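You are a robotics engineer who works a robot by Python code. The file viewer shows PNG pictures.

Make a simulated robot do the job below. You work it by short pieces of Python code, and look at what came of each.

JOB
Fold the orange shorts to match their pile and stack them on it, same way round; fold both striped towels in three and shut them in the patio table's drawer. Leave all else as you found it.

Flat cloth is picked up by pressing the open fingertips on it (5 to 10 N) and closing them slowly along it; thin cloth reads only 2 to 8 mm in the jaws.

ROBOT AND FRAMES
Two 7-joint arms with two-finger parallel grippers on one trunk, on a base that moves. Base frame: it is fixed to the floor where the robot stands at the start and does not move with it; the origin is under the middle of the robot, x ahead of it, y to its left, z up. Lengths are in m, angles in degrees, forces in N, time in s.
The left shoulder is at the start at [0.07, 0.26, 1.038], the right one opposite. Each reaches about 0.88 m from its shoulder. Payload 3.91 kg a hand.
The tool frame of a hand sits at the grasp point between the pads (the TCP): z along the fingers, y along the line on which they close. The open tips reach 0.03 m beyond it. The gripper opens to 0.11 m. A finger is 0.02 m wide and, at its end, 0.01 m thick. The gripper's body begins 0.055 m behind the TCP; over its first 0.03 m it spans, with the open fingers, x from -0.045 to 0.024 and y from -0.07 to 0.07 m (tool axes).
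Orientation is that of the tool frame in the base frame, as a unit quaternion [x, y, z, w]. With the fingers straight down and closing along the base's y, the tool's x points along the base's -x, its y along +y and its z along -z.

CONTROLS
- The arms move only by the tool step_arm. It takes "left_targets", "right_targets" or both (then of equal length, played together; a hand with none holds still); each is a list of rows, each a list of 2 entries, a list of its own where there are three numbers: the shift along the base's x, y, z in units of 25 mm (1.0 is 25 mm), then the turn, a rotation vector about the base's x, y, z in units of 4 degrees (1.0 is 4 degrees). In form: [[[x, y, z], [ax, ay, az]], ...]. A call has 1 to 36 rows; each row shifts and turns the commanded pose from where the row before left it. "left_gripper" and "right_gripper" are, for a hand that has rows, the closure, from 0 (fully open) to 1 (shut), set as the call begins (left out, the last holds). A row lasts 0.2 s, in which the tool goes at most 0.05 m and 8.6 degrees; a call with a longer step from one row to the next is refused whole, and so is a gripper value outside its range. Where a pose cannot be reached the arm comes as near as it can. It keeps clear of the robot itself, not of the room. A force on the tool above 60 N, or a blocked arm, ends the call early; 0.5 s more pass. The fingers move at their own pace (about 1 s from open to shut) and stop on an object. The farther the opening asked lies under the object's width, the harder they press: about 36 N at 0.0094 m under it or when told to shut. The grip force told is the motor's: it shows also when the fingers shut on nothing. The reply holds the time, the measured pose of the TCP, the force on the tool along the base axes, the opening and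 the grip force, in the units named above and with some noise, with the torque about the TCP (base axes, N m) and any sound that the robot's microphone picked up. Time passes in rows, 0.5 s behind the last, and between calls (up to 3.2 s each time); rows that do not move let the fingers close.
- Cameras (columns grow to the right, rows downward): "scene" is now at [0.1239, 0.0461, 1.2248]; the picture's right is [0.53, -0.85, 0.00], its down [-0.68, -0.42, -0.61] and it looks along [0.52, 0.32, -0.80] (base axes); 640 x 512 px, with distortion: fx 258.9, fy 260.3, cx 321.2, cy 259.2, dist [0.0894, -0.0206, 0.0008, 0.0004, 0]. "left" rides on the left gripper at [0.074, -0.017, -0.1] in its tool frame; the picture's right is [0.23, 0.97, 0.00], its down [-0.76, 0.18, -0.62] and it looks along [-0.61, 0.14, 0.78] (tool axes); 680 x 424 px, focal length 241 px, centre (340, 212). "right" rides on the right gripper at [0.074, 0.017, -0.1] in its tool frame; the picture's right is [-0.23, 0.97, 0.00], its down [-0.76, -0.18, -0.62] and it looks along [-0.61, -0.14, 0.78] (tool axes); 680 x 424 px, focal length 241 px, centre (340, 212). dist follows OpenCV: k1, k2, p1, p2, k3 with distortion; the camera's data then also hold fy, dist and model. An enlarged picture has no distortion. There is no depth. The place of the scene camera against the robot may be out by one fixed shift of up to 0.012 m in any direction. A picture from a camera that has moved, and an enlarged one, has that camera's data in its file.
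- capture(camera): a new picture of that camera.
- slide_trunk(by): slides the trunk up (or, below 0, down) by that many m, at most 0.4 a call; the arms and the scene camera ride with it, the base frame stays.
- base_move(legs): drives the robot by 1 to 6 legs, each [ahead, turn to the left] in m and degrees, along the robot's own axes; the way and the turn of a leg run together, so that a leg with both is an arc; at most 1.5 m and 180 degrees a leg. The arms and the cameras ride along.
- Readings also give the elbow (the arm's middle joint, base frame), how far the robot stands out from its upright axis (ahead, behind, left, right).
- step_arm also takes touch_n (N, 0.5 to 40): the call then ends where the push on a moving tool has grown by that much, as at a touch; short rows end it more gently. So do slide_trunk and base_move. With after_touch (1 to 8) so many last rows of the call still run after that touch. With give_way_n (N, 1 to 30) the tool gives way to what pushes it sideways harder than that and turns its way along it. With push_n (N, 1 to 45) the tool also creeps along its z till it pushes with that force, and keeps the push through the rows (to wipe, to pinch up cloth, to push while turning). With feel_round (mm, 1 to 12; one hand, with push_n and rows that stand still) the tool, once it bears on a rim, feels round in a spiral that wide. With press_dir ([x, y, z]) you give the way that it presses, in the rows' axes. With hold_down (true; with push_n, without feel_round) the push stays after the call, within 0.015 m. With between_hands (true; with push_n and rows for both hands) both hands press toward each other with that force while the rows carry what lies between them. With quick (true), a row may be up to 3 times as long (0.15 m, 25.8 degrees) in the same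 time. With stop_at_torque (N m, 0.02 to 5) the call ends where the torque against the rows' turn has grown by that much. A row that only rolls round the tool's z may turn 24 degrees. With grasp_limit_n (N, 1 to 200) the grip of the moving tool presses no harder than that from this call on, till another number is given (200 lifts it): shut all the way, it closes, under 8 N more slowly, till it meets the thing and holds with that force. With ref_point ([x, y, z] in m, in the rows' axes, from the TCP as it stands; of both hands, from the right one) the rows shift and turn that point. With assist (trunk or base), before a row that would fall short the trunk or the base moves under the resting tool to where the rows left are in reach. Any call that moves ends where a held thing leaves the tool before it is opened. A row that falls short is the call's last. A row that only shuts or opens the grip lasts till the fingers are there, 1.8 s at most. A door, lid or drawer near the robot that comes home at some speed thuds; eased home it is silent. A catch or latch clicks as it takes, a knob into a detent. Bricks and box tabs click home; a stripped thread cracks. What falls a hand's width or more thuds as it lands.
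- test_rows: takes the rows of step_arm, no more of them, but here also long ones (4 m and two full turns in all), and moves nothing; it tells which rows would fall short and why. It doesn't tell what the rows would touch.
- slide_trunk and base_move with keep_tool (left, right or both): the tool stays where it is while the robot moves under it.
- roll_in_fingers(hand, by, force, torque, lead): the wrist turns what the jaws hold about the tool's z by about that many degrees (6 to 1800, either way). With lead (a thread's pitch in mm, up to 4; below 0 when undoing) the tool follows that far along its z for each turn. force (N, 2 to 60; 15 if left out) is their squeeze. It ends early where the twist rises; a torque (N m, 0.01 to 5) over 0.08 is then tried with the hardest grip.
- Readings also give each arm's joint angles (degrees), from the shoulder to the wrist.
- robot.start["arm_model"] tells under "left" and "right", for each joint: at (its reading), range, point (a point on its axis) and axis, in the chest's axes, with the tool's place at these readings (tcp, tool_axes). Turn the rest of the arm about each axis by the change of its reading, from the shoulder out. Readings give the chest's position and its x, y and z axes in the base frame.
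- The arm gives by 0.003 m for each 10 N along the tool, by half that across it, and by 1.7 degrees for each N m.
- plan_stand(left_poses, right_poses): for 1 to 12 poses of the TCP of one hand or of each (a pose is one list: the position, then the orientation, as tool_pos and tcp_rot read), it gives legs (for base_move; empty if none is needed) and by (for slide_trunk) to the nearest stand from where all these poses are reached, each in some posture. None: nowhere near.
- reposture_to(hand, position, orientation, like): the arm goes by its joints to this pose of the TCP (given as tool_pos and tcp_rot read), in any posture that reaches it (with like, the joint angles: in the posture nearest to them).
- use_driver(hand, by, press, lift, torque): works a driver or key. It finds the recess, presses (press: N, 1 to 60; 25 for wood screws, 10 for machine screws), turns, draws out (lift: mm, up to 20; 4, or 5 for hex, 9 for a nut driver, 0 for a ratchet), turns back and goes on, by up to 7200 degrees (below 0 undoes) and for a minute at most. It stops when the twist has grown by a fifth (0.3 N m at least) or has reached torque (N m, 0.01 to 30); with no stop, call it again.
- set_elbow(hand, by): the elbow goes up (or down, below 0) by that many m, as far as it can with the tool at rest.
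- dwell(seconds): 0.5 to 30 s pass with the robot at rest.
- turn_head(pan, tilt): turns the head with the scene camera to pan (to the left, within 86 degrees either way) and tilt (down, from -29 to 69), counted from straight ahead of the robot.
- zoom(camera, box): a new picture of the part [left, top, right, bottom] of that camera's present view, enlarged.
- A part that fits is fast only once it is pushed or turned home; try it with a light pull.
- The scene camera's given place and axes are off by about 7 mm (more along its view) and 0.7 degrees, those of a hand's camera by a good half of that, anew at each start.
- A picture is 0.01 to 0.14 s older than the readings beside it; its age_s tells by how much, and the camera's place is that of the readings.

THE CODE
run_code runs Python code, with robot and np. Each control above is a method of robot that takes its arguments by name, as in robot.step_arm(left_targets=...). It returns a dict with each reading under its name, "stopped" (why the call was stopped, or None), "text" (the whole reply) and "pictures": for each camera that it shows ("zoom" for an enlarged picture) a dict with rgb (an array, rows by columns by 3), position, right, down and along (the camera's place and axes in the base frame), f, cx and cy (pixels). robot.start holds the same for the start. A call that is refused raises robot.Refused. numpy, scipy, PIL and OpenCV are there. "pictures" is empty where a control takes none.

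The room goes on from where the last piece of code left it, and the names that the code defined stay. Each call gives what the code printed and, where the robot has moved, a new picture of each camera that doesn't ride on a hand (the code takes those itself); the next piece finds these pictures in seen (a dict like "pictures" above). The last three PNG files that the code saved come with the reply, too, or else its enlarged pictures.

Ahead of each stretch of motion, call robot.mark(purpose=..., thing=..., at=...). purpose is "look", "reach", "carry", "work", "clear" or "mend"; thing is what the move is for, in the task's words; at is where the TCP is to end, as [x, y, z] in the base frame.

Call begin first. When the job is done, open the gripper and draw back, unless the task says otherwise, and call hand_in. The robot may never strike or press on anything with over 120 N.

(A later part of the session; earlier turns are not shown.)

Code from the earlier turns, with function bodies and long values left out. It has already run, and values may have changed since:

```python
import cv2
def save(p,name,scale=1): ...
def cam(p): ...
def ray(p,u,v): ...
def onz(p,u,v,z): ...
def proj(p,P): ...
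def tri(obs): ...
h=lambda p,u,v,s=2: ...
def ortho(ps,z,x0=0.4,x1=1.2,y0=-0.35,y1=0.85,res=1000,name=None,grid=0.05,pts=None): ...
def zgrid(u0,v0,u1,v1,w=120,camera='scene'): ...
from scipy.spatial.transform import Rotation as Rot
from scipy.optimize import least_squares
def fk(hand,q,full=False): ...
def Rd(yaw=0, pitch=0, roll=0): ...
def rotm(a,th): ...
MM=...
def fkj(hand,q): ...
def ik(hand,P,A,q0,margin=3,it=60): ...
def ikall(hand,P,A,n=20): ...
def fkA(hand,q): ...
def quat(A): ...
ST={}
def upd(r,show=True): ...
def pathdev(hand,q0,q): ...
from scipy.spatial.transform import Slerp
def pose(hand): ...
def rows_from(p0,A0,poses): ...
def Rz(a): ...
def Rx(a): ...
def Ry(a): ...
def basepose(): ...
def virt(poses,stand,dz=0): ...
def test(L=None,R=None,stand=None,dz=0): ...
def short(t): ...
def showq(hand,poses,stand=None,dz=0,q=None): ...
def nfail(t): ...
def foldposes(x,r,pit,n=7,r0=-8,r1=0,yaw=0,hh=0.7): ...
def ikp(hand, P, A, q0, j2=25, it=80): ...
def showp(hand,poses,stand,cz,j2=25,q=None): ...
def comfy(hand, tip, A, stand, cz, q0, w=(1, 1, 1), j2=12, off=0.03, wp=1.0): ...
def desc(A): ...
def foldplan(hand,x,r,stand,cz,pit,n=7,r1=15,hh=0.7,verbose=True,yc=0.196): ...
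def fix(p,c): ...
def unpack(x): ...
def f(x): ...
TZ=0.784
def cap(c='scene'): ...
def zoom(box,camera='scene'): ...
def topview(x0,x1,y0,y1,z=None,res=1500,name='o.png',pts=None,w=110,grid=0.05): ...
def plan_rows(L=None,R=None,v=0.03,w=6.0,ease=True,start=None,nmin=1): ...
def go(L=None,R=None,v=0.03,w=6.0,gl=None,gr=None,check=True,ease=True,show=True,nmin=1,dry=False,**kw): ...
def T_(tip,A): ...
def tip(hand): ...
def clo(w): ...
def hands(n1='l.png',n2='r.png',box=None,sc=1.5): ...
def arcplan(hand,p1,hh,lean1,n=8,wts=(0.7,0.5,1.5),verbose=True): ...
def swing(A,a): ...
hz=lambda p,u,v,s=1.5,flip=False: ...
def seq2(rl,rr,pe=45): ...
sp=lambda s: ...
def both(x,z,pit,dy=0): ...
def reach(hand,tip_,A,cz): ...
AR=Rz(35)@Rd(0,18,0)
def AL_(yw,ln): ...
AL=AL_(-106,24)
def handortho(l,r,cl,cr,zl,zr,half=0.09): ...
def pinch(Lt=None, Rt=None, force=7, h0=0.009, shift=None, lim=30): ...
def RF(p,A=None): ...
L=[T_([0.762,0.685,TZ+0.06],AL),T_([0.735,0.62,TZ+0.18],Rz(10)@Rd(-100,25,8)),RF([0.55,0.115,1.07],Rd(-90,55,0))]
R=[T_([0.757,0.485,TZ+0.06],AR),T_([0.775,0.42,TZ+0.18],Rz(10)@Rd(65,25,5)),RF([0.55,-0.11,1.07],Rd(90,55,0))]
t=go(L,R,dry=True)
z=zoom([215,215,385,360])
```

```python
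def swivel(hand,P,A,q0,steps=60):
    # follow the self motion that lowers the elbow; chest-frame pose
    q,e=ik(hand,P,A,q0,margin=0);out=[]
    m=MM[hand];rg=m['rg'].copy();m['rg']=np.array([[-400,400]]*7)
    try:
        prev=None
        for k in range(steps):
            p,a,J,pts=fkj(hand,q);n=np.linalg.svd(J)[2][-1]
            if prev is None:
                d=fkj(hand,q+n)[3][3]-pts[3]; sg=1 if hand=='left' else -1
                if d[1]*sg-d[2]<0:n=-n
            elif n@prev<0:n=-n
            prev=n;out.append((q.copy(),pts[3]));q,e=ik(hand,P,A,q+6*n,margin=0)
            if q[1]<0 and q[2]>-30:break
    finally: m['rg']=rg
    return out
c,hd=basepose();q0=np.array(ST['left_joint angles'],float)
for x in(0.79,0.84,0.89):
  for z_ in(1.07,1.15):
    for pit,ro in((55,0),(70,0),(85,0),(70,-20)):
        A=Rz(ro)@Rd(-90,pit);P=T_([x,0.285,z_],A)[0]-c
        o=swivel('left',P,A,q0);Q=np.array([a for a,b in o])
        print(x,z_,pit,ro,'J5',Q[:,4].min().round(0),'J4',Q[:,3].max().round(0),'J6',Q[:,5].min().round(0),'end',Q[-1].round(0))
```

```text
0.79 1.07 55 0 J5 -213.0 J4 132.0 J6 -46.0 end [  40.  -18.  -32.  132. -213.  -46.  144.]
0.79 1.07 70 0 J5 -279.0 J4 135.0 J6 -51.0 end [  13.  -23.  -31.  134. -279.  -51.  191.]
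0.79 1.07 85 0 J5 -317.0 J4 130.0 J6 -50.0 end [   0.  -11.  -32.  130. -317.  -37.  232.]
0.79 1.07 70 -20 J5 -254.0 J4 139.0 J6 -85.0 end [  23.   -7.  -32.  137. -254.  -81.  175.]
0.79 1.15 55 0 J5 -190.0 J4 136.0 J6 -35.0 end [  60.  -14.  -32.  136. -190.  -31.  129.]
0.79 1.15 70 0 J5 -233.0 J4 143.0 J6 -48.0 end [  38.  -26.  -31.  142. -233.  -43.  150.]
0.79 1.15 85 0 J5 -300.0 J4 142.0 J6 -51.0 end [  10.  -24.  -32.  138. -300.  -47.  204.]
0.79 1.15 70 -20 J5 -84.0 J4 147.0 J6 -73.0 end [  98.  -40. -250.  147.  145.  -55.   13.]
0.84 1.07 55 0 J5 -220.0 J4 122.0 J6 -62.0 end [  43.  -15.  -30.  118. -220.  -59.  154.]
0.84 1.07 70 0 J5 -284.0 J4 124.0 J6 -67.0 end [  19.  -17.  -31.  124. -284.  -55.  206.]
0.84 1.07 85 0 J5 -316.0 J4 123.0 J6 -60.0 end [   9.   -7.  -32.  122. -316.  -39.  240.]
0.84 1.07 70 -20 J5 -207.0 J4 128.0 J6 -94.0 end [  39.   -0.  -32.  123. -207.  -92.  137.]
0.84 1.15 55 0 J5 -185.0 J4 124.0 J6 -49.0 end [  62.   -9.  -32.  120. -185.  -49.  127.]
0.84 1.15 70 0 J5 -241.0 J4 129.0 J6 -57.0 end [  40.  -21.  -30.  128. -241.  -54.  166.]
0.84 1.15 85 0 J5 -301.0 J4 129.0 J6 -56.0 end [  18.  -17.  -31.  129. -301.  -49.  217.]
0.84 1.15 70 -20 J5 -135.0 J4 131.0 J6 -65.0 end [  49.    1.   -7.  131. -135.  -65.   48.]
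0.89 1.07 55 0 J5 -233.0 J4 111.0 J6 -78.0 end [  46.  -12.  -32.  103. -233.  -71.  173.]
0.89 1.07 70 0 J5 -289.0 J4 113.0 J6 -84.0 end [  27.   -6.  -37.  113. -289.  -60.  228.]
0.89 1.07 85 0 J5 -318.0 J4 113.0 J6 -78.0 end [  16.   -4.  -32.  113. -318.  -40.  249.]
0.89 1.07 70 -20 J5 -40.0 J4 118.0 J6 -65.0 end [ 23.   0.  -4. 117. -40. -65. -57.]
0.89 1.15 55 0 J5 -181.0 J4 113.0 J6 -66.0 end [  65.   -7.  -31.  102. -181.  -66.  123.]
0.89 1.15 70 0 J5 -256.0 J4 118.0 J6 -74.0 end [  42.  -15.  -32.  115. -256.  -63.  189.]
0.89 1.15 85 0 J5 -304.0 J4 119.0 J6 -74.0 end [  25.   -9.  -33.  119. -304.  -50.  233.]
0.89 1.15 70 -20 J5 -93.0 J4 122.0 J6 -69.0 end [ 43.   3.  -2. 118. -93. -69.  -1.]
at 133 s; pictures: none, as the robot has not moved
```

```python
for x in(0.81,0.84,0.87):
  for z_ in(1.07,1.12):
    for pit,ro in((70,-30),(80,-30),(70,-40),(80,-40)):
        A=Rz(ro)@Rd(-90,pit);P=T_([x,0.285,z_],A)[0]-c
        o=swivel('left',P,A,q0);Q=np.array([a for a,b in o]);E=np.array([b for a,b in o])+c
        print(x,z_,pit,ro,'J5',Q[:,4].min().round(0),'J4',Q[:,3].max().round(0),'start',Q[0].round(0),'end',Q[-1].round(0),E[np.argmax(E[:,1])].round(2))
```

```text
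0.81 1.07 70 -30 J5 -239.0 J4 134.0 start [ 108.    1. -147.  134.  -84.  -93.  138.] end [  31.    1.  -31.  130. -239. -100.  163.] [0.64 0.55 1.14]
0.81 1.07 80 -30 J5 -210.0 J4 129.0 start [ 103.    6. -147.  129.  -84. -105.  135.] end [  30.    2.  -26.  127. -210. -111.  131.] [0.64 0.56 1.14]
0.81 1.07 70 -40 J5 -249.0 J4 135.0 start [ 107.    3. -147.  135.  -84. -100.  134.] end [  30.    0.  -21.  125. -249. -116.  160.] [0.63 0.57 1.15]
0.81 1.07 80 -40 J5 -229.0 J4 130.0 start [ 102.    7. -147.  130.  -84. -111.  133.] end [  28.    1.  -18.  122. -229. -125.  139.] [0.63 0.58 1.13]
0.81 1.12 70 -30 J5 -272.0 J4 138.0 start [ 116.   -0. -147.  138.  -84.  -90.  142.] end [  31.    0.  -29.  134. -272.  -99.  194.] [0.65 0.55 1.15]
0.81 1.12 80 -30 J5 -229.0 J4 135.0 start [ 112.    4. -147.  135.  -84. -101.  138.] end [  34.    0.  -28.  134. -229. -101.  153.] [0.66 0.56 1.18]
0.81 1.12 70 -40 J5 -264.0 J4 139.0 start [ 114.    2. -147.  139.  -84.  -97.  137.] end [  34.    1.  -22.  130. -264. -115.  179.] [0.64 0.58 1.17]
0.81 1.12 80 -40 J5 -238.0 J4 135.0 start [ 110.    6. -147.  135.  -84. -107.  135.] end [  33.    2.  -22.  128. -238. -119.  155.] [0.64 0.58 1.17]
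0.84 1.07 70 -30 J5 -230.0 J4 129.0 start [ 107.    0. -147.  129.  -84.  -92.  139.] end [  35.    1.  -28.  121. -230. -105.  153.] [0.65 0.55 1.14]
0.84 1.07 80 -30 J5 -208.0 J4 125.0 start [ 103.    4. -147.  125.  -84. -103.  137.] end [  34.    2.  -25.  117. -208. -118.  128.] [0.64 0.55 1.13]
0.84 1.07 70 -40 J5 -240.0 J4 130.0 start [ 106.    2. -147.  130.  -84.  -98.  135.] end [  35.    2.  -22.  116. -240. -120.  153.] [0.64 0.57 1.16]
0.84 1.07 80 -40 J5 -226.0 J4 125.0 start [ 102.    5. -147.  125.  -84. -109.  135.] end [  32.    1.  -16.  113. -226. -130.  134.] [0.63 0.57 1.14]
0.84 1.12 70 -30 J5 -256.0 J4 133.0 start [ 115.   -1. -147.  133.  -84.  -89.  142.] end [  36.    0.  -29.  127. -256. -102.  180.] [0.66 0.55 1.18]
0.84 1.12 80 -30 J5 -222.0 J4 130.0 start [ 111.    3. -147.  130.  -84.  -99.  140.] end [  38.    1.  -26.  125. -222. -108.  145.] [0.65 0.55 1.17]
0.84 1.12 70 -40 J5 -254.0 J4 134.0 start [ 113.    2. -147.  134.  -84.  -96.  138.] end [  38.    2.  -22.  121. -254. -117.  170.] [0.65 0.57 1.19]
0.84 1.12 80 -40 J5 -235.0 J4 130.0 start [ 109.    5. -147.  130.  -84. -106.  137.] end [  36.    1.  -19.  119. -235. -123.  148.] [0.64 0.58 1.18]
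0.87 1.07 70 -30 J5 -222.0 J4 124.0 start [ 106.   -0. -147.  124.  -84.  -91.  139.] end [  40.    2.  -28.  111. -222. -112.  145.] [0.65 0.54 1.16]
0.87 1.07 80 -30 J5 -206.0 J4 120.0 start [ 102.    3. -147.  120.  -84. -101.  138.] end [  37.    2.  -23.  108. -206. -125.  125.] [0.64 0.55 1.14]
0.87 1.07 70 -40 J5 -236.0 J4 125.0 start [ 105.    1. -147.  125.  -84.  -97.  135.] end [  38.    1.  -20.  107. -236. -124.  145.] [0.65 0.56 1.16]
0.87 1.07 80 -40 J5 -221.0 J4 120.0 start [ 101.    4. -147.  120.  -84. -107.  136.] end [  36.    2.  -17.  102. -221. -136.  129.] [0.64 0.56 1.14]
0.87 1.12 70 -30 J5 -92.0 J4 122.0 start [ 101.   42. -121.  122.    0.  -46.   14.] end [ 37.   2.   6. 119. -92. -57. -13.] [0.59 0.68 1.23]
0.87 1.12 80 -30 J5 -215.0 J4 125.0 start [ 110.    2. -147.  125.  -84.  -98.  140.] end [  41.    2.  -26.  115. -215. -115.  138.] [0.66 0.55 1.17]
0.87 1.12 70 -40 J5 -98.0 J4 119.0 start [  93.   48. -109.  119.   -4.  -30.    5.] end [ 39.   2.  13. 114. -98. -46. -19.] [0.58 0.69 1.24]
0.87 1.12 80 -40 J5 -229.0 J4 125.0 start [ 108.    4. -147.  125.  -84. -104.  138.] end [  40.    1.  -18.  110. -229. -128.  142.] [0.65 0.57 1.17]
at 133 s; pictures: none, as the robot has not moved
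```

```python
def track(hand,poses,q=None,n=6):
    c,hd=basepose();q=np.array(ST[hand+'_joint angles'],float) if q is None else q;p0,A0=pose(hand);out=[]
    for p,A in poses:
        sl=Slerp([0,1],Rot.from_matrix([A0,A]))
        for s in np.linspace(0,1,n+1)[1:]: q,e=ik(hand,Rz(-hd)@(p0+(p-p0)*s-c),Rz(-hd)@sl(s).as_matrix(),q,margin=0)
        out.append((q.copy(),e,Rz(hd)@fkj(hand,q)[3][3]+c));p0,A0=p,A
    return out
for x in(0.92,0.96,1.0):
  for z_ in(1.08,1.15):
    for pit in(50,65):
        for hand,y,yw in(('left',0.35,-90),('right',0.12,90)):
            A=Rd(yw,pit);ps=T_([x,y,z_],A);q,e,el=track(hand,[ps])[-1]
            o=swivel(hand,ps[0]-c,A,q);Q=np.array([a for a,b in o]);E=np.array([b for a,b in o])+c
            print(hand[0],x,z_,pit,round(e,3),'J5',Q[:,4].min().round(0),'start',Q[0].round(0),'end',Q[-1].round(0),E[np.argmax(np.abs(E[:,1]-c[1]))].round(2))
```

```text
l 0.92 1.08 50 0.0 J5 -160.0 start [ 112.   23. -124.  108.  -52.  -37.   80.] end [  59.    1.  -17.   91. -160.  -80.   87.] [0.66 0.59 1.28]
r 0.92 1.08 50 0.0 J5 -249.0 start [ 115.   -2. -128.   96.  -55.  -29.   98.] end [  51.  -21.  -33.   85. -249.  -72.  193.] [ 0.69 -0.12  1.28]
l 0.92 1.08 65 0.0 J5 -62.0 start [ 111.   20. -133.  113.  -46.  -59.   85.] end [  32.    1.  -29.  112.   61.  -74. -125.] [0.63 0.61 1.2 ]
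r 0.92 1.08 65 0.0 J5 -93.0 start [ 113.   -8. -135.  101.  -61.  -47.  113.] end [ 61.   8. -84.  97.  82. -87. -88.] [ 0.64 -0.17  1.1 ]
l 0.92 1.15 50 0.0 J5 -160.0 start [ 120.   24. -120.  108.  -58.  -29.   81.] end [  68.    1.  -18.   93. -160.  -69.   89.] [0.65 0.58 1.34]
r 0.92 1.15 50 0.0 J5 -220.0 start [ 122.    0. -124.   97.  -58.  -22.   96.] end [  66.  -22.  -30.   77. -220.  -75.  165.] [ 0.69 -0.11  1.34]
l 0.92 1.15 65 0.0 J5 -214.0 start [ 118.   22. -126.  115.  -55.  -52.   88.] end [  56.   -2.  -30.  106. -214.  -79.  154.] [0.65 0.59 1.29]
r 0.92 1.15 65 0.0 J5 -264.0 start [ 121.   -5. -130.  103.  -62.  -41.  110.] end [  46.  -22.  -33.   98. -264.  -61.  202.] [ 0.69 -0.11  1.31]
l 0.96 1.08 50 0.0 J5 -111.0 start [ 111.   22. -124.   98.  -47.  -33.   72.] end [  54.    1.   -2.   86. -111.  -89.   22.] [0.66 0.58 1.28]
r 0.96 1.08 50 0.0 J5 -88.0 start [ 113.   -1. -129.   87.  -51.  -25.   89.] end [ 60.  -2. -30.  80. -82. -87.  22.] [ 0.69 -0.12  1.26]
l 0.96 1.08 65 0.0 J5 -44.0 start [ 110.   20. -133.  105.  -36.  -54.   74.] end [  33.    1.  -22.  105.   35.  -71. -104.] [0.63 0.61 1.2 ]
r 0.96 1.08 65 0.0 J5 -64.0 start [ 112.   -6. -135.   93.  -52.  -45.  101.] end [  38.  -17.  -32.   91.   63.  -59. -124.] [ 0.65 -0.16  1.12]
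l 0.96 1.15 50 0.0 J5 -146.0 start [ 117.   23. -121.   99.  -53.  -26.   73.] end [  70.    1.  -12.   77. -146.  -82.   67.] [0.66 0.58 1.33]
r 0.96 1.15 50 0.0 J5 -113.0 start [ 120.    0. -125.   87.  -54.  -19.   88.] end [  74.   -5.  -31.   70. -113.  -81.   54.] [ 0.69 -0.11  1.34]
l 0.96 1.15 65 0.0 J5 -78.0 start [ 116.   23. -126.  107.  -46.  -48.   76.] end [  45.    1.  -30.  104.   68.  -81. -129.] [0.65 0.6  1.28]
r 0.96 1.15 65 0.0 J5 -84.0 start [ 119.   -3. -130.   95.  -55.  -39.   99.] end [  58.   -2.  -59.   91.   80.  -83. -110.] [ 0.64 -0.13  1.1 ]
l 1.0 1.08 50 0.0 J5 -73.0 start [ 109.   20. -125.   88.  -43.  -28.   66.] end [ 44.   0. -17.  91.  18. -85. -91.] [0.66 0.57 1.26]
r 1.0 1.08 50 0.0 J5 -69.0 start [ 110.   -2. -130.   77.  -47.  -21.   81.] end [  52.  -15.  -31.   73.   61.  -76. -117.] [ 0.69 -0.11  1.25]
l 1.0 1.08 65 0.0 J5 -35.0 start [ 108.   19. -134.   96.  -30.  -48.   67.] end [ 37.   1. -19.  96.  21. -68. -92.] [0.64 0.6  1.21]
r 1.0 1.08 65 0.0 J5 -50.0 start [ 109.   -5. -136.   83.  -44.  -41.   90.] end [  42.  -13.  -32.   83.   50.  -59. -109.] [ 0.67 -0.15  1.17]
l 1.0 1.15 50 0.0 J5 -99.0 start [ 115.   21. -121.   88.  -49.  -22.   66.] end [ 65.   2.  -3.  76. -99. -88.  12.] [0.66 0.56 1.32]
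r 1.0 1.15 50 0.0 J5 -82.0 start [ 117.   -1. -127.   77.  -50.  -15.   80.] end [ 72.  -2. -32.  68. -80. -80.  21.] [ 0.69 -0.1   1.32]
l 1.0 1.15 65 0.0 J5 -56.0 start [ 114.   22. -127.   97.  -39.  -43.   68.] end [  44.    0.  -20.   98.   31.  -76. -102.] [0.65 0.59 1.26]
r 1.0 1.15 65 0.0 J5 -63.0 start [ 116.   -3. -131.   86.  -48.  -36.   89.] end [  50.  -16.  -32.   83.   62.  -66. -121.] [ 0.69 -0.14  1.23]
at 133 s; pictures: none, as the robot has not moved
```

```python
L=[T_([0.85,0.335,1.065],Rd(-90,60)),T_([0.985,0.345,1.06],Rd(-90,67))]
R=[T_([0.85,0.105,1.065],Rd(90,60)),T_([0.985,0.11,1.06],Rd(90,67))]
robot.mark(purpose='work',thing='blue striped towel',at=L[-1][0].tolist())
go(L,R);print(ST['left_elbow'],ST['right_elbow'])
upd(robot.set_elbow(hand='left',by=-0.36));print(ST['left_elbow'])
upd(robot.set_elbow(hand='right',by=-0.33));print(ST['right_elbow'])
```

```text
t=135.9 stop=None
 L [0.9579, 0.346, 1.0706] F=[-2.5, 0.8, 0.9] op=0.0036 gf=36.1 q=[101, 24, -125, 98, -29, -57, 58]
 R [0.9575, 0.1114, 1.0707] F=[0.0, 0.5, -0.5] op=0.004 gf=27.3 q=[102, 2, -126, 86, -48, -53, 82]
  left joints allow a turn about the tool's z of: [250.0, -290.0] | right joints allow a turn about the tool's z of: [280.0, -270.0] | stops so far: 3
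[0.666, 0.557, 1.33] [0.685, -0.082, 1.341]
t=138.6 stop=None
 L [0.9579, 0.3455, 1.0705] F=[-2.4, 0.7, 0.9] op=0.0036 gf=35.7 q=[38, 16, -35, 99, 14, -66, -64]
 R [0.9577, 0.1115, 1.0707] F=[0.1, 0.5, -0.6] op=0.004 gf=27.4 q=[102, 2, -126, 86, -48, -53, 82]
  left hand out of reach, approached as far as the arm can: row 1 | stops so far: 3
[0.56, 0.51, 1.005]
t=141.2 stop=None
 L [0.9579, 0.3455, 1.0706] F=[-2.4, 0.5, 1.0] op=0.0036 gf=36.0 q=[38, 16, -35, 99, 13, -66, -64]
 R [0.9576, 0.1119, 1.0707] F=[-0.2, 0.5, -0.6] op=0.004 gf=27.0 q=[55, 12, -67, 90, 22, -73, -44]
  right hand out of reach, approached as far as the arm can: row 1 | stops so far: 3
[0.626, -0.143, 1.075]
at 141 s; pictures: scene
```

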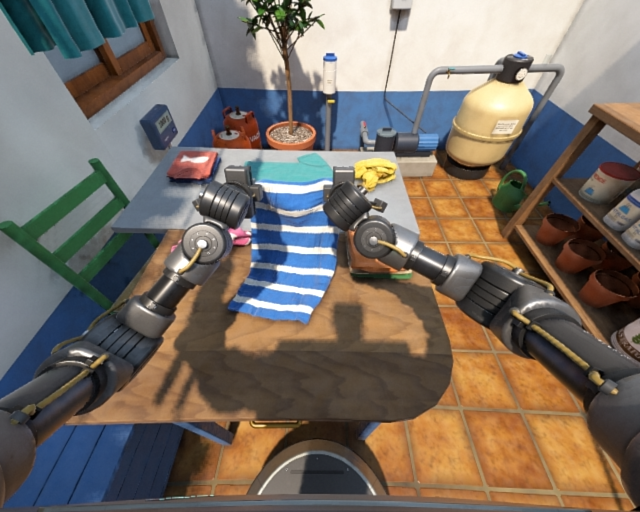

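```python
z=zoom([195,160,395,330]);save(z,'z1.png',1.9)
topview(0.66,1.1,0.0,0.5,res=2200,z=TZ+0.004,grid=0.02);
```

```text
at 142 s; pictures: z1.png, o.png
```

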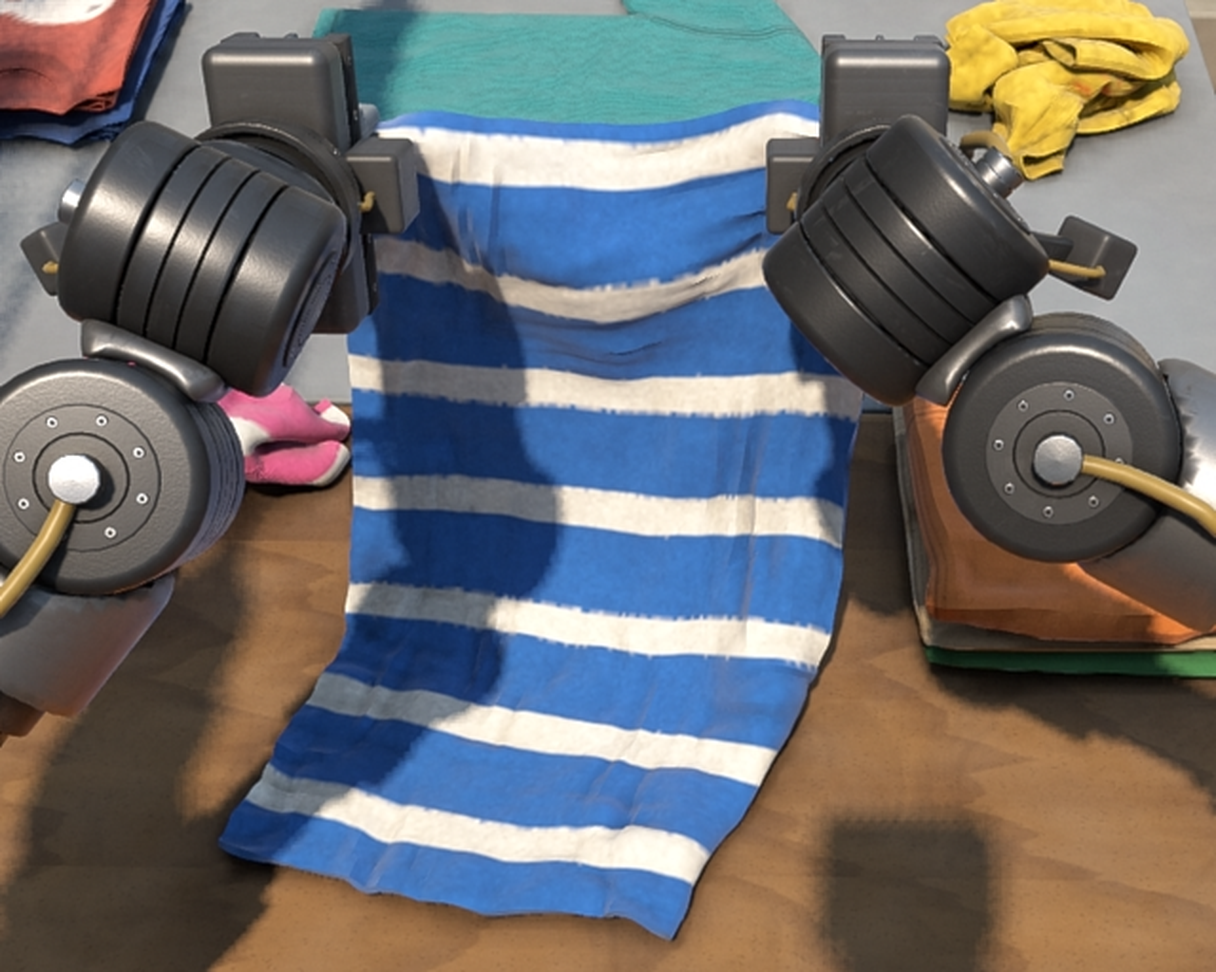

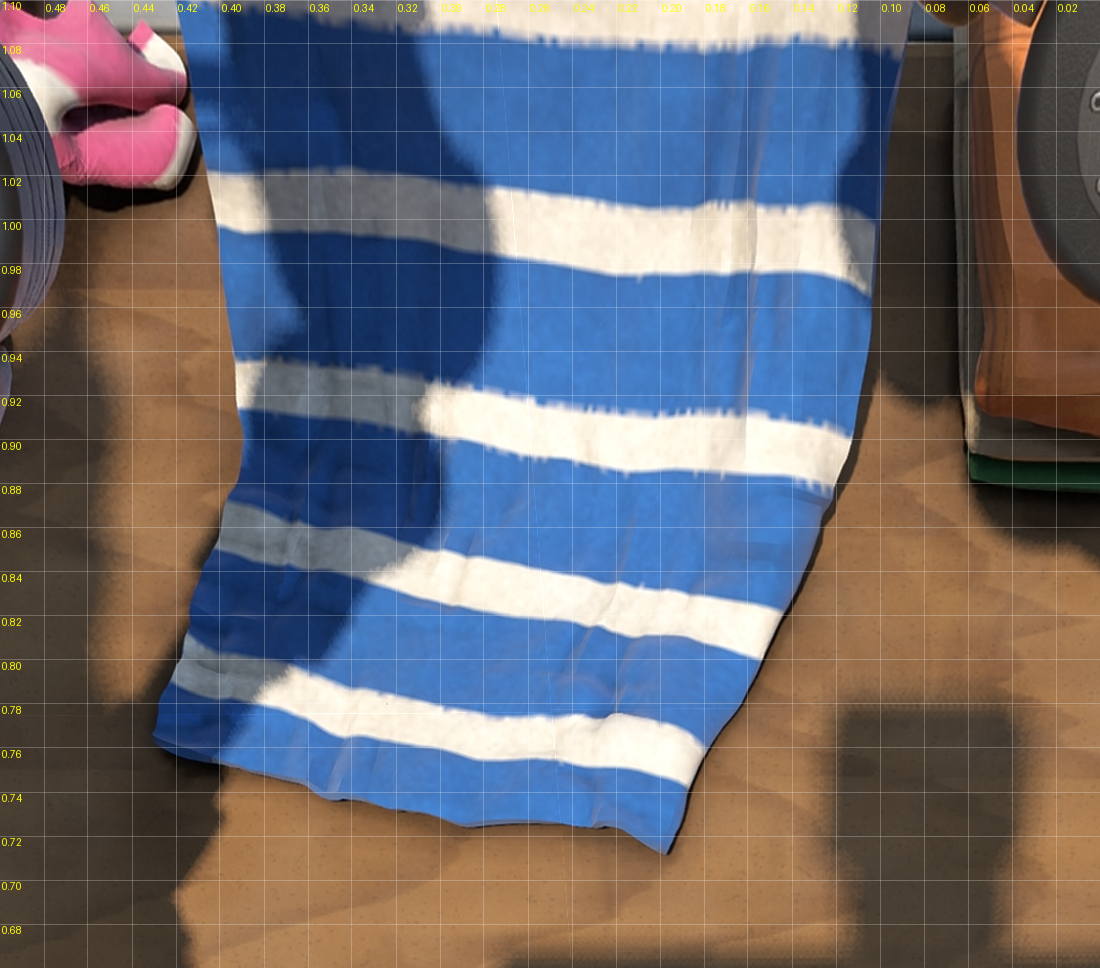

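```python
def pair(x,yc,z,pit,w=0.24,rl=0,rr=0): return T_([x,yc+w/2,z],Rd(-90,pit,rl)),T_([x,yc-w/2,z],Rd(90,pit,rr))
up=[pair(0.93,0.225,1.2,75),pair(0.85,0.20,1.315,82)]
for pe in (15,25):
  for yc in (0.04,):
    rest=[pair(0.83,yc,1.315,82),pair(0.82,yc,1.24,78),pair(0.68,yc,1.08,60),pair(0.56,yc,0.95,40),pair(0.60,yc,0.88,pe),pair(0.66,yc,0.815,0)]
    print(short(test(*sp(up+rest))))
robot.mark(purpose='work',thing='blue striped towel',at=up[-1][0][0].tolist())
go(*sp(up),v=0.025);print(ST['left_elbow'],ST['right_elbow'])
z=zoom([200,60,440,330]);save(z,'z1.png',1.9)
l,r=hands()
```

```text
left : row 3, 4, 5, 6, 7, 8 (row 3: the arm would meet the robot's body; short by 0.019 m and 0.0 degrees; another posture of the arm reaches the last pose)
right : row 5, 6, 7, 8 (row 5: joint 3, 4, 5 at its end (1 is at the shoulder); short by 0.205 m and 17.0 degrees; another posture of the arm reaches the last pose)
left : row 3, 4, 5, 6, 7, 8 (row 3: the arm would meet the robot's body; short by 0.019 m and 0.0 degrees; another posture of the arm reaches the last pose)
right : row 5, 6, 7, 8 (row 5: joint 3, 4, 5 at its end (1 is at the shoulder); short by 0.205 m and 17.0 degrees; another posture of the arm reaches the last pose)
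t=147.7 stop=None
 L [0.8203, 0.321, 1.3197] F=[-2.6, 0.4, 0.6] op=0.0036 gf=35.8 q=[69, 27, -56, 132, 17, -103, -46]
 R [0.8207, 0.0792, 1.319] F=[-0.1, 0.7, -0.7] op=0.004 gf=26.9 q=[144, -7, -130, 125, -77, -43, 137]
  left joints allow a turn about the tool's z of: [120.0, -10.0] | right joints allow a turn about the tool's z of: [30.0, -310.0] | stops so far: 3
[0.645, 0.576, 1.173] [0.546, -0.025, 1.57]
at 149 s; pictures: scene, z1.png, l.png, r.png
```

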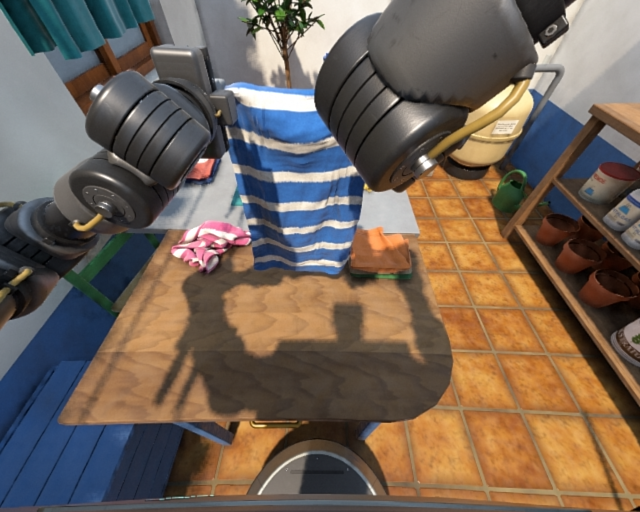

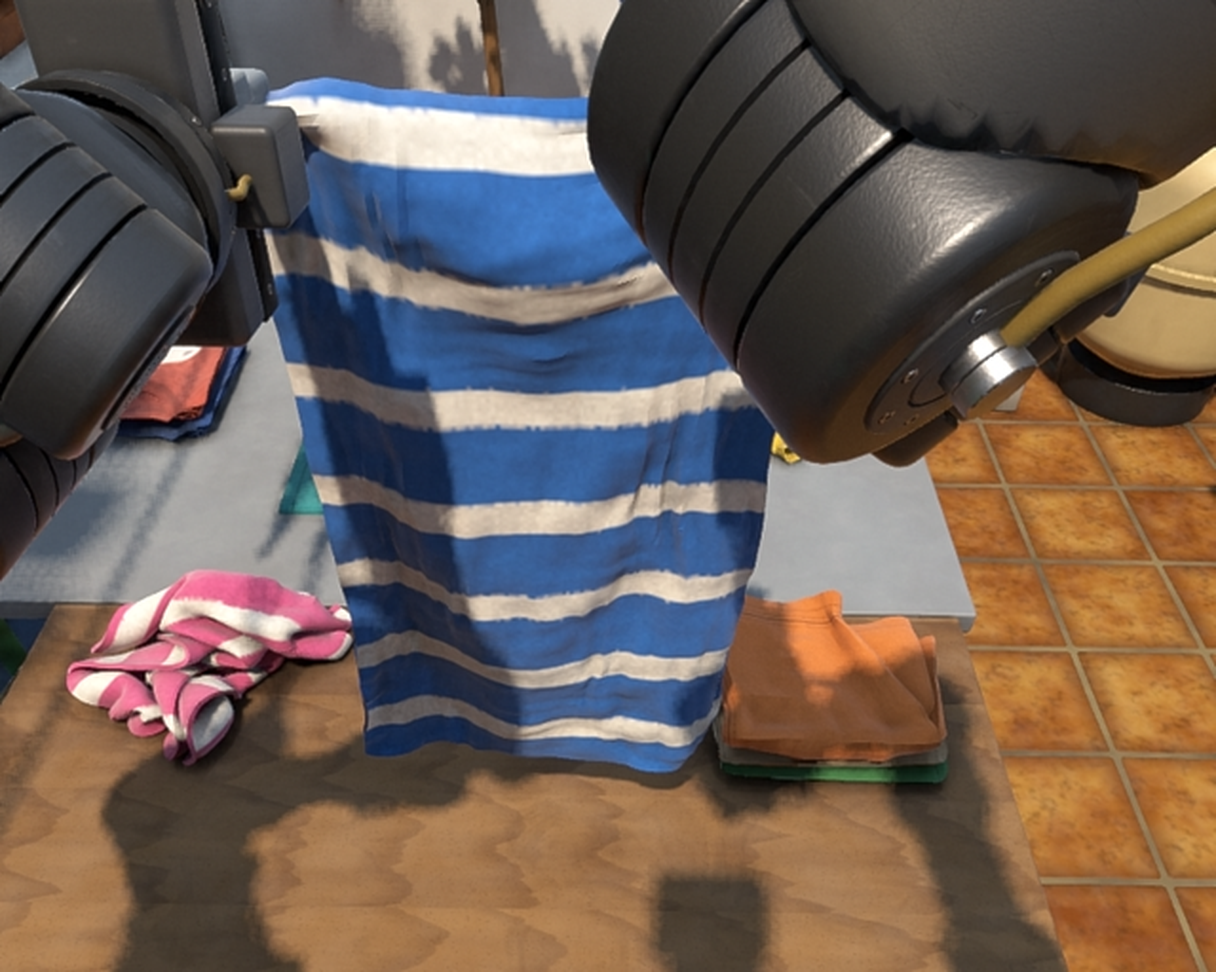

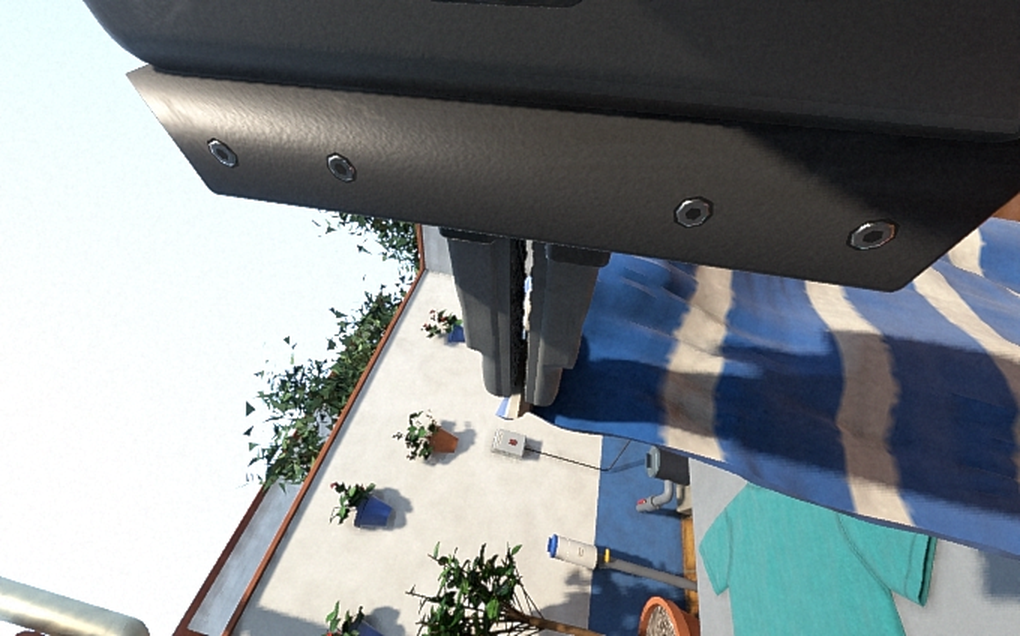

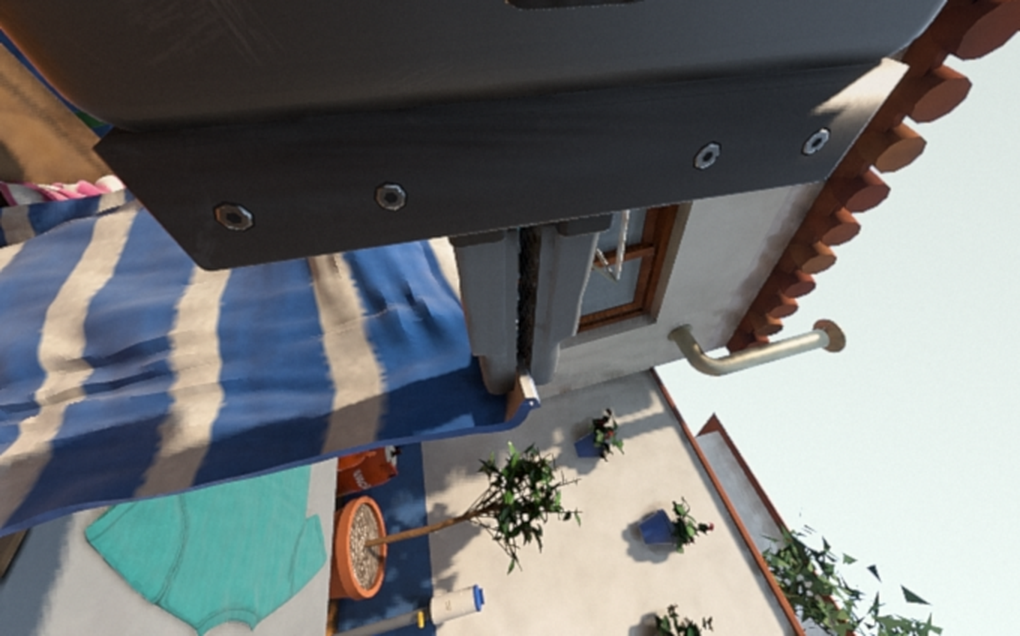

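```python
def onx(p,u,v,x):
    o,d=ray(p,u,v);return o+d*(x-o[0])/d[0]
print(onx(*hz(z,520,757,1.9),0.85),onx(*hz(z,370,755,1.9),0.85),onx(*hz(z,672,772,1.9),0.85))
yc=0.213
XZ=[(0.90,1.30),(0.885,1.25),(0.78,1.15),(0.67,1.04),(0.565,0.935),(0.60,0.875),(0.70,0.815)]
ok=[]
for dz in(0,0.06):
  for p1,p2,p3,p4 in [(a,b,c_,d) for a in(75,60) for b in(65,50,35) for c_ in(45,30,15) for d in(25,10,-5) if a>=b>=c_>=d]:
    pits=[p1,p1,p2,p3,p4,min(p4,10),0]
    t=test(*sp([pair(x,yc,z_-dz,pt) for (x,z_),pt in zip(XZ,pits)]));f_=nfail(t)
    ok.append((len(f_['left'])+len(f_['right']),dz,pits,f_))
ok.sort(key=lambda a:a[0])
for o in ok[:14]:print(o)
```

```text
[0.85   0.2312 0.8523] [0.85   0.3513 0.8535] [0.85   0.1077 0.8335]
(4, 0.06, [75, 75, 65, 15, 10, 10, 0], {'left': [4, 5, 6], 'right': [3]})
(4, 0.06, [75, 75, 50, 45, 25, 10, 0], {'left': [4, 5], 'right': [4, 5]})
(4, 0.06, [75, 75, 50, 30, 10, 10, 0], {'left': [4, 5, 6, 7], 'right': []})
(4, 0.06, [75, 75, 50, 30, -5, -5, 0], {'left': [4, 5, 6, 7], 'right': []})
(4, 0.06, [75, 75, 50, 15, 10, 10, 0], {'left': [4, 5, 6, 7], 'right': []})
(4, 0.06, [75, 75, 50, 15, -5, -5, 0], {'left': [4, 5, 6, 7], 'right': []})
(4, 0.06, [60, 60, 50, 45, 10, 10, 0], {'left': [4, 5, 6], 'right': [4]})
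(4, 0.06, [60, 60, 50, 30, 10, 10, 0], {'left': [4, 5, 6, 7], 'right': []})
(4, 0.06, [60, 60, 50, 30, -5, -5, 0], {'left': [4, 5, 6, 7], 'right': []})
(4, 0.06, [60, 60, 50, 15, 10, 10, 0], {'left': [4, 5, 6, 7], 'right': []})
(4, 0.06, [60, 60, 50, 15, -5, -5, 0], {'left': [4, 5, 6, 7], 'right': []})
(5, 0, [75, 75, 65, 30, 10, 10, 0], {'left': [4, 5, 6, 7], 'right': [3]})
(5, 0, [75, 75, 65, 30, -5, -5, 0], {'left': [4, 5, 6, 7], 'right': [3]})
(5, 0, [75, 75, 65, 15, 10, 10, 0], {'left': [4, 5, 6, 7], 'right': [3]})
at 151 s; pictures: scene
```

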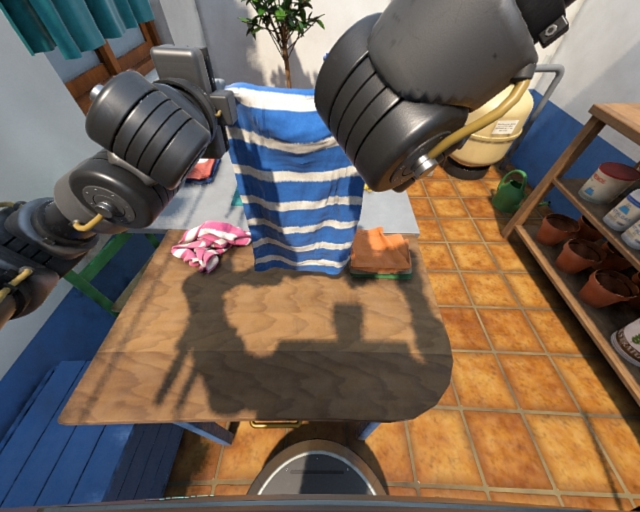

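```python
def easy(hand,tips,As,w=(0.25,0.6,0.6),dz=0,q=None,verbose=True,stand=None,wq=0.12):
    # tips hard; lean soft; keeps joints off their ends and close to the previous posture
    c,hd=basepose();c=c+[0,0,dz]
    if stand is not None: c=np.array([stand[0],stand[1],c[2]]);hd=stand[2]
    Rb=Rz(hd);m=MM[hand];q=np.array(ST[hand+'_joint angles'],float) if q is None else q.copy();out=[]
    lo=m['rg'][:,0]+1;hi=m['rg'][:,1]-1;slo=m['rg'][:,0]+[10,20,14,22,16,14,20];shi=m['rg'][:,1]-[20,20,14,12,16,14,20]
    for i,(t,A) in enumerate(zip(tips,As)):
        P=Rb.T@(np.asarray(t)-c);Ad=Rb.T@A;q0=q.copy();ww=np.array(w[i] if np.ndim(w)==2 else w)
        def f(q):
            p,a,J,pts=fkj(hand,q);rv=np.degrees(cv2.Rodrigues(Ad.T@a)[0].ravel())
            return np.r_[3000*(p+0.03*a[:,2]-P),rv*ww,1.5*np.minimum(0,q-slo),1.5*np.maximum(0,q-shi),wq*(q-q0),300*min(0,pts[3][2]+c[2]-0.91)]
        q=least_squares(f,np.clip(q0,lo+.1,hi-.1),bounds=(lo,hi),x_scale=10,max_nfev=60).x
        p,a,J,pts=fkj(hand,q);Aw=Rb@a;out.append(T_(t,Aw))
        if verbose: print('  ',hand[0],np.round(t,3),q.round(0),round(np.linalg.norm(p+0.03*a[:,2]-P),3),desc(Aw),(Rb@pts[3]+c).round(2))
    return out
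XZ=[(0.895,1.285),(0.88,1.24),(0.83,1.19),(0.775,1.14),(0.72,1.085),(0.665,1.03),(0.61,0.975),(0.565,0.93),(0.60,0.875),(0.65,0.84),(0.70,0.815)]
pits=[75,70,65,58,50,42,33,25,15,5,0]
for dz in(0,0.07):
    L=easy('left',[(x,yc+0.12,z_) for x,z_ in XZ],[Rd(-90,p) for p in pits],dz=dz)
    R=easy('right',[(x,yc-0.12,z_) for x,z_ in XZ],[Rd(90,p) for p in pits],dz=dz)
    c,hd=basepose();print(short(test(L,R,(c[0],c[1],hd),dz)))
```

```text
l [0.895 0.333 1.285] [ 64.  27. -54. 124.  19. -95. -51.] 0.0 lean x  79 y   1 yaw  -89 ytilt  79 [0.64 0.57 1.15]
   l [0.88  0.333 1.24 ] [ 59.  27. -53. 127.  22. -98. -54.] 0.0 lean x  74 y   1 yaw  -90 ytilt  74 [0.62 0.57 1.12]
   l [0.83  0.333 1.19 ] [  54.   30.  -55.  136.   20. -102.  -49.] 0.0 lean x  69 y  -2 yaw  -91 ytilt  69 [0.6  0.59 1.1 ]
   l [0.775 0.333 1.14 ] [  49.   31.  -58.  143.   16. -109.  -42.] 0.002 lean x  62 y  -2 yaw  -91 ytilt  62 [0.58 0.6  1.07]
   l [0.72  0.333 1.085] [  71.   35.  -98.  143.   69. -114.  -57.] 0.027 lean x  43 y  -6 yaw  -89 ytilt  43 [0.63 0.61 1.17]
   l [0.665 0.333 1.03 ] [  72.   31. -112.  143.   72. -114.  -49.] 0.046 lean x  35 y  -3 yaw  -90 ytilt  35 [0.63 0.6  1.16]
   l [0.61  0.333 0.975] [  66.   29. -119.  143.   72. -114.  -43.] 0.052 lean x  25 y  -1 yaw  -90 ytilt  25 [0.62 0.59 1.13]
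   l [0.565 0.333 0.93 ] [  60.   28. -122.  143.   72. -114.  -39.] 0.046 lean x  18 y  -0 yaw  -90 ytilt  18 [0.61 0.58 1.09]
   l [0.6   0.333 0.875] [  58.   32. -124.  142.   65. -103.  -35.] 0.001 lean x  23 y  -2 yaw  -90 ytilt  23 [0.59 0.61 1.09]
   l [0.65  0.333 0.84 ] [  50.   31. -114.  129.   68. -101.  -47.] 0.0 lean x  27 y   2 yaw  -90 ytilt  27 [0.57 0.6  1.05]
   l [0.7   0.333 0.815] [  36.   27.  -88.  116.   68. -101.  -69.] 0.0 lean x  26 y   5 yaw  -89 ytilt  26 [0.52 0.57 1.  ]
   r [0.895 0.093 1.285] [ 137.   -3. -129.  114.  -68.  -43.  121.] 0.0 lean x  78 y   0 yaw   87 ytilt -78 [ 0.58 -0.05  1.54]
   r [0.88  0.093 1.24 ] [ 135.   -3. -129.  117.  -68.  -40.  120.] 0.0 lean x  71 y   0 yaw   90 ytilt -71 [ 0.59 -0.05  1.53]
   r [0.83  0.093 1.19 ] [ 134.   -3. -126.  124.  -68.  -34.  125.] 0.0 lean x  61 y   1 yaw   90 ytilt -61 [ 0.59 -0.05  1.53]
   r [0.775 0.093 1.14 ] [ 132.   -3. -123.  131.  -68.  -28.  130.] 0.0 lean x  50 y   2 yaw   90 ytilt -50 [ 0.6  -0.05  1.52]
   r [0.72  0.093 1.085] [ 127.   -3. -119.  133.  -68.  -18.  132.] 0.0 lean x  36 y  -1 yaw   90 ytilt -36 [ 0.62 -0.05  1.49]
   r [0.665 0.093 1.03 ] [ 120.   -3. -117.  133.  -66.  -11.  131.] 0.0 lean x  22 y  -2 yaw   90 ytilt -22 [ 0.65 -0.05  1.45]
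   r [0.61  0.093 0.975] [ 111.   -3. -117.  133.  -64.   -9.  131.] 0.0 lean x  11 y  -3 yaw   90 ytilt -11 [ 0.67 -0.05  1.4 ]
   r [0.565 0.093 0.93 ] [ 102.   -3. -118.  133.  -65.  -11.  131.] 0.0 lean x   3 y  -2 yaw   90 ytilt  -3 [ 0.68 -0.05  1.34]
   r [0.6   0.093 0.875] [  93.   -3. -124.  127.  -67.  -25.  127.] 0.0 lean x  11 y  -0 yaw   90 ytilt -11 [ 0.69 -0.05  1.29]
   r [0.65  0.093 0.84 ] [  90.    0. -126.  115.  -61.  -24.  112.] 0.0 lean x  11 y  -1 yaw   89 ytilt -11 [ 0.69 -0.07  1.26]
   r [0.7   0.093 0.815] [  88.    3. -127.  101.  -55.  -16.   96.] 0.0 lean x   8 y  -0 yaw   89 ytilt  -8 [ 0.69 -0.09  1.25]
left : row 5, 6, 7, 8, 9 (row 5: joint 4, 6 at its end (1 is at the shoulder); short by 0.056 m and 16.0 degrees; another posture of the arm reaches the last pose)
   l [0.895 0.333 1.285] [ 59.  30. -58. 124.  19. -92. -46.] 0.0 lean x  75 y   1 yaw  -90 ytilt  75 [0.62 0.59 1.19]
   l [0.88  0.333 1.24 ] [ 55.  31. -59. 126.  20. -92. -46.] 0.0 lean x  71 y   0 yaw  -90 ytilt  71 [0.6  0.59 1.17]
   l [0.83  0.333 1.19 ] [  51.   31.  -61.  132.   20. -100.  -45.] 0.0 lean x  63 y   0 yaw  -90 ytilt  63 [0.58 0.6  1.15]
   l [0.775 0.333 1.14 ] [  45.   34.  -64.  139.   17. -102.  -38.] 0.0 lean x  57 y  -2 yaw  -91 ytilt  57 [0.56 0.62 1.13]
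   l [0.72  0.333 1.085] [  38.   35.  -66.  143.   12. -106.  -31.] 0.002 lean x  49 y  -1 yaw  -90 ytilt  50 [0.53 0.62 1.1 ]
   l [0.665 0.333 1.03 ] [  35.   33.  -72.  143.   23. -114.  -36.] 0.003 lean x  36 y   1 yaw  -90 ytilt  36 [0.51 0.61 1.09]
   l [0.61  0.333 0.975] [  29.   35.  -77.  143.   26. -112.  -34.] 0.003 lean x  27 y   1 yaw  -90 ytilt  27 [0.48 0.62 1.07]
   l [0.565 0.333 0.93 ] [  23.   39.  -81.  143.   20. -103.  -26.] 0.001 lean x  24 y  -2 yaw  -90 ytilt  24 [0.44 0.64 1.06]
   l [0.6   0.333 0.875] [ 20.  36. -79. 130.  24. -96. -32.] 0.0 lean x  25 y   1 yaw  -90 ytilt  25 [0.43 0.62 1.05]
   l [0.65  0.333 0.84 ] [ 15.  30. -67. 118.  26. -90. -45.] 0.0 lean x  26 y   3 yaw  -90 ytilt  26 [0.41 0.59 1.02]
   l [0.7   0.333 0.815] [  8.  14. -41. 104.  21. -92. -68.] 0.0 lean x  17 y   5 yaw  -89 ytilt  17 [0.39 0.5  0.99]
   r [0.895 0.093 1.285] [ 129.   -3. -130.  114.  -68.  -46.  121.] 0.0 lean x  73 y   1 yaw   88 ytilt -73 [ 0.61 -0.05  1.57]
   r [0.88  0.093 1.24 ] [ 126.   -3. -130.  116.  -68.  -44.  121.] 0.0 lean x  67 y   1 yaw   90 ytilt -67 [ 0.63 -0.05  1.56]
   r [0.83  0.093 1.19 ] [ 124.   -3. -128.  123.  -68.  -39.  125.] 0.0 lean x  56 y   2 yaw   90 ytilt -56 [ 0.63 -0.05  1.55]
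   r [0.775 0.093 1.14 ] [ 121.   -3. -126.  128.  -68.  -34.  129.] 0.0 lean x  46 y   2 yaw   90 ytilt -46 [ 0.64 -0.05  1.53]
   r [0.72  0.093 1.085] [ 115.   -3. -124.  131.  -68.  -31.  131.] 0.0 lean x  35 y   3 yaw   90 ytilt -35 [ 0.66 -0.05  1.49]
   r [0.665 0.093 1.03 ] [ 107.   -3. -123.  132.  -68.  -28.  132.] 0.0 lean x  24 y   2 yaw   90 ytilt -24 [ 0.68 -0.05  1.45]
   r [0.61  0.093 0.975] [  98.   -3. -123.  132.  -68.  -29.  132.] 0.0 lean x  15 y   2 yaw   90 ytilt -15 [ 0.69 -0.05  1.38]
   r [0.565 0.093 0.93 ] [  89.   -3. -124.  131.  -68.  -31.  131.] 0.0 lean x   9 y   2 yaw   90 ytilt  -9 [ 0.69 -0.05  1.33]
   r [0.6   0.093 0.875] [  82.   -3. -128.  119.  -68.  -37.  122.] 0.0 lean x  14 y   0 yaw   90 ytilt -14 [ 0.68 -0.05  1.28]
   r [0.65  0.093 0.84 ] [  80.    0. -129.  105.  -59.  -32.  105.] 0.0 lean x  13 y  -1 yaw   89 ytilt -13 [ 0.68 -0.07  1.26]
   r [0.7   0.093 0.815] [  79.    2. -129.   91.  -51.  -20.   89.] 0.0 lean x   8 y  -0 yaw   89 ytilt  -8 [ 0.68 -0.09  1.26]
every row is in reach
at 151 s; pictures: scene
```

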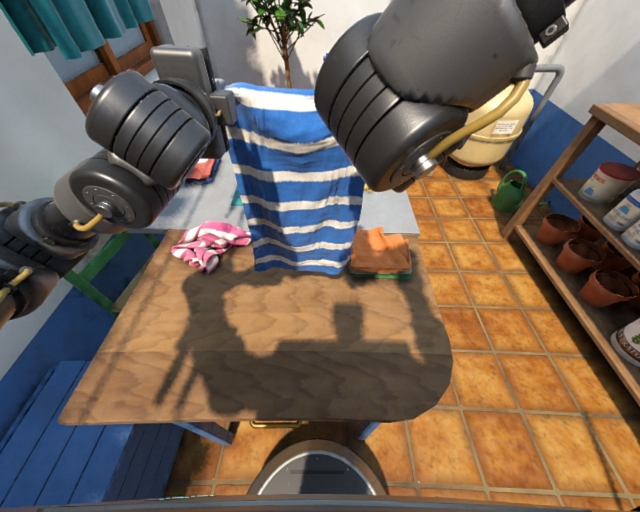

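```python
yc=0.22
robot.mark(purpose='work',thing='blue striped towel',at=[0.56,0.34,0.96])
upd(robot.slide_trunk(by=0.075,keep_tool='both'))
XZ=[(0.905,1.295),(0.915,1.262),(0.875,1.232),(0.825,1.187),(0.772,1.137),(0.72,1.085),(0.665,1.03),(0.61,0.975),(0.565,0.93),(0.60,0.885),(0.66,0.845),(0.715,0.818)]
pits=[78,75,70,65,58,50,42,33,25,15,5,0]
L=easy('left',[(x,yc+0.12,z_) for x,z_ in XZ],[Rd(-90,p) for p in pits],verbose=False)
R=easy('right',[(x,yc-0.12,z_) for x,z_ in XZ],[Rd(90,p) for p in pits],verbose=False)
t=go(L,R,v=0.025,dry=True)
if 'every row' in t:
    go(L[:9],R[:9],v=0.022);print(ST['left_elbow'],ST['right_elbow'])
    topview(0.48,1.0,-0.05,0.55,res=1900,z=TZ+0.004,grid=0.05);
```

```text
t=152.2 stop=None
 L [0.8204, 0.3208, 1.3192] F=[-2.7, 0.4, 0.4] op=0.0036 gf=36.0 q=[68, 33, -64, 133, 5, -98, -27]
 R [0.82, 0.0799, 1.3191] F=[0.1, 0.5, -0.5] op=0.004 gf=27.0 q=[137, -15, -137, 126, -83, -48, 153]
  right hand out of reach, approached as far as the arm can: row 1 | stops so far: 3
37 rows: left : row 17, 18, 19, 20, 21, 22, 23 (row 17: joint 4, 6 at its end (1 is at the shoulder); short by 0.024 m and 7.0 degrees; another posture of the arm reaches the last pose)
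at 153 s; pictures: scene
```

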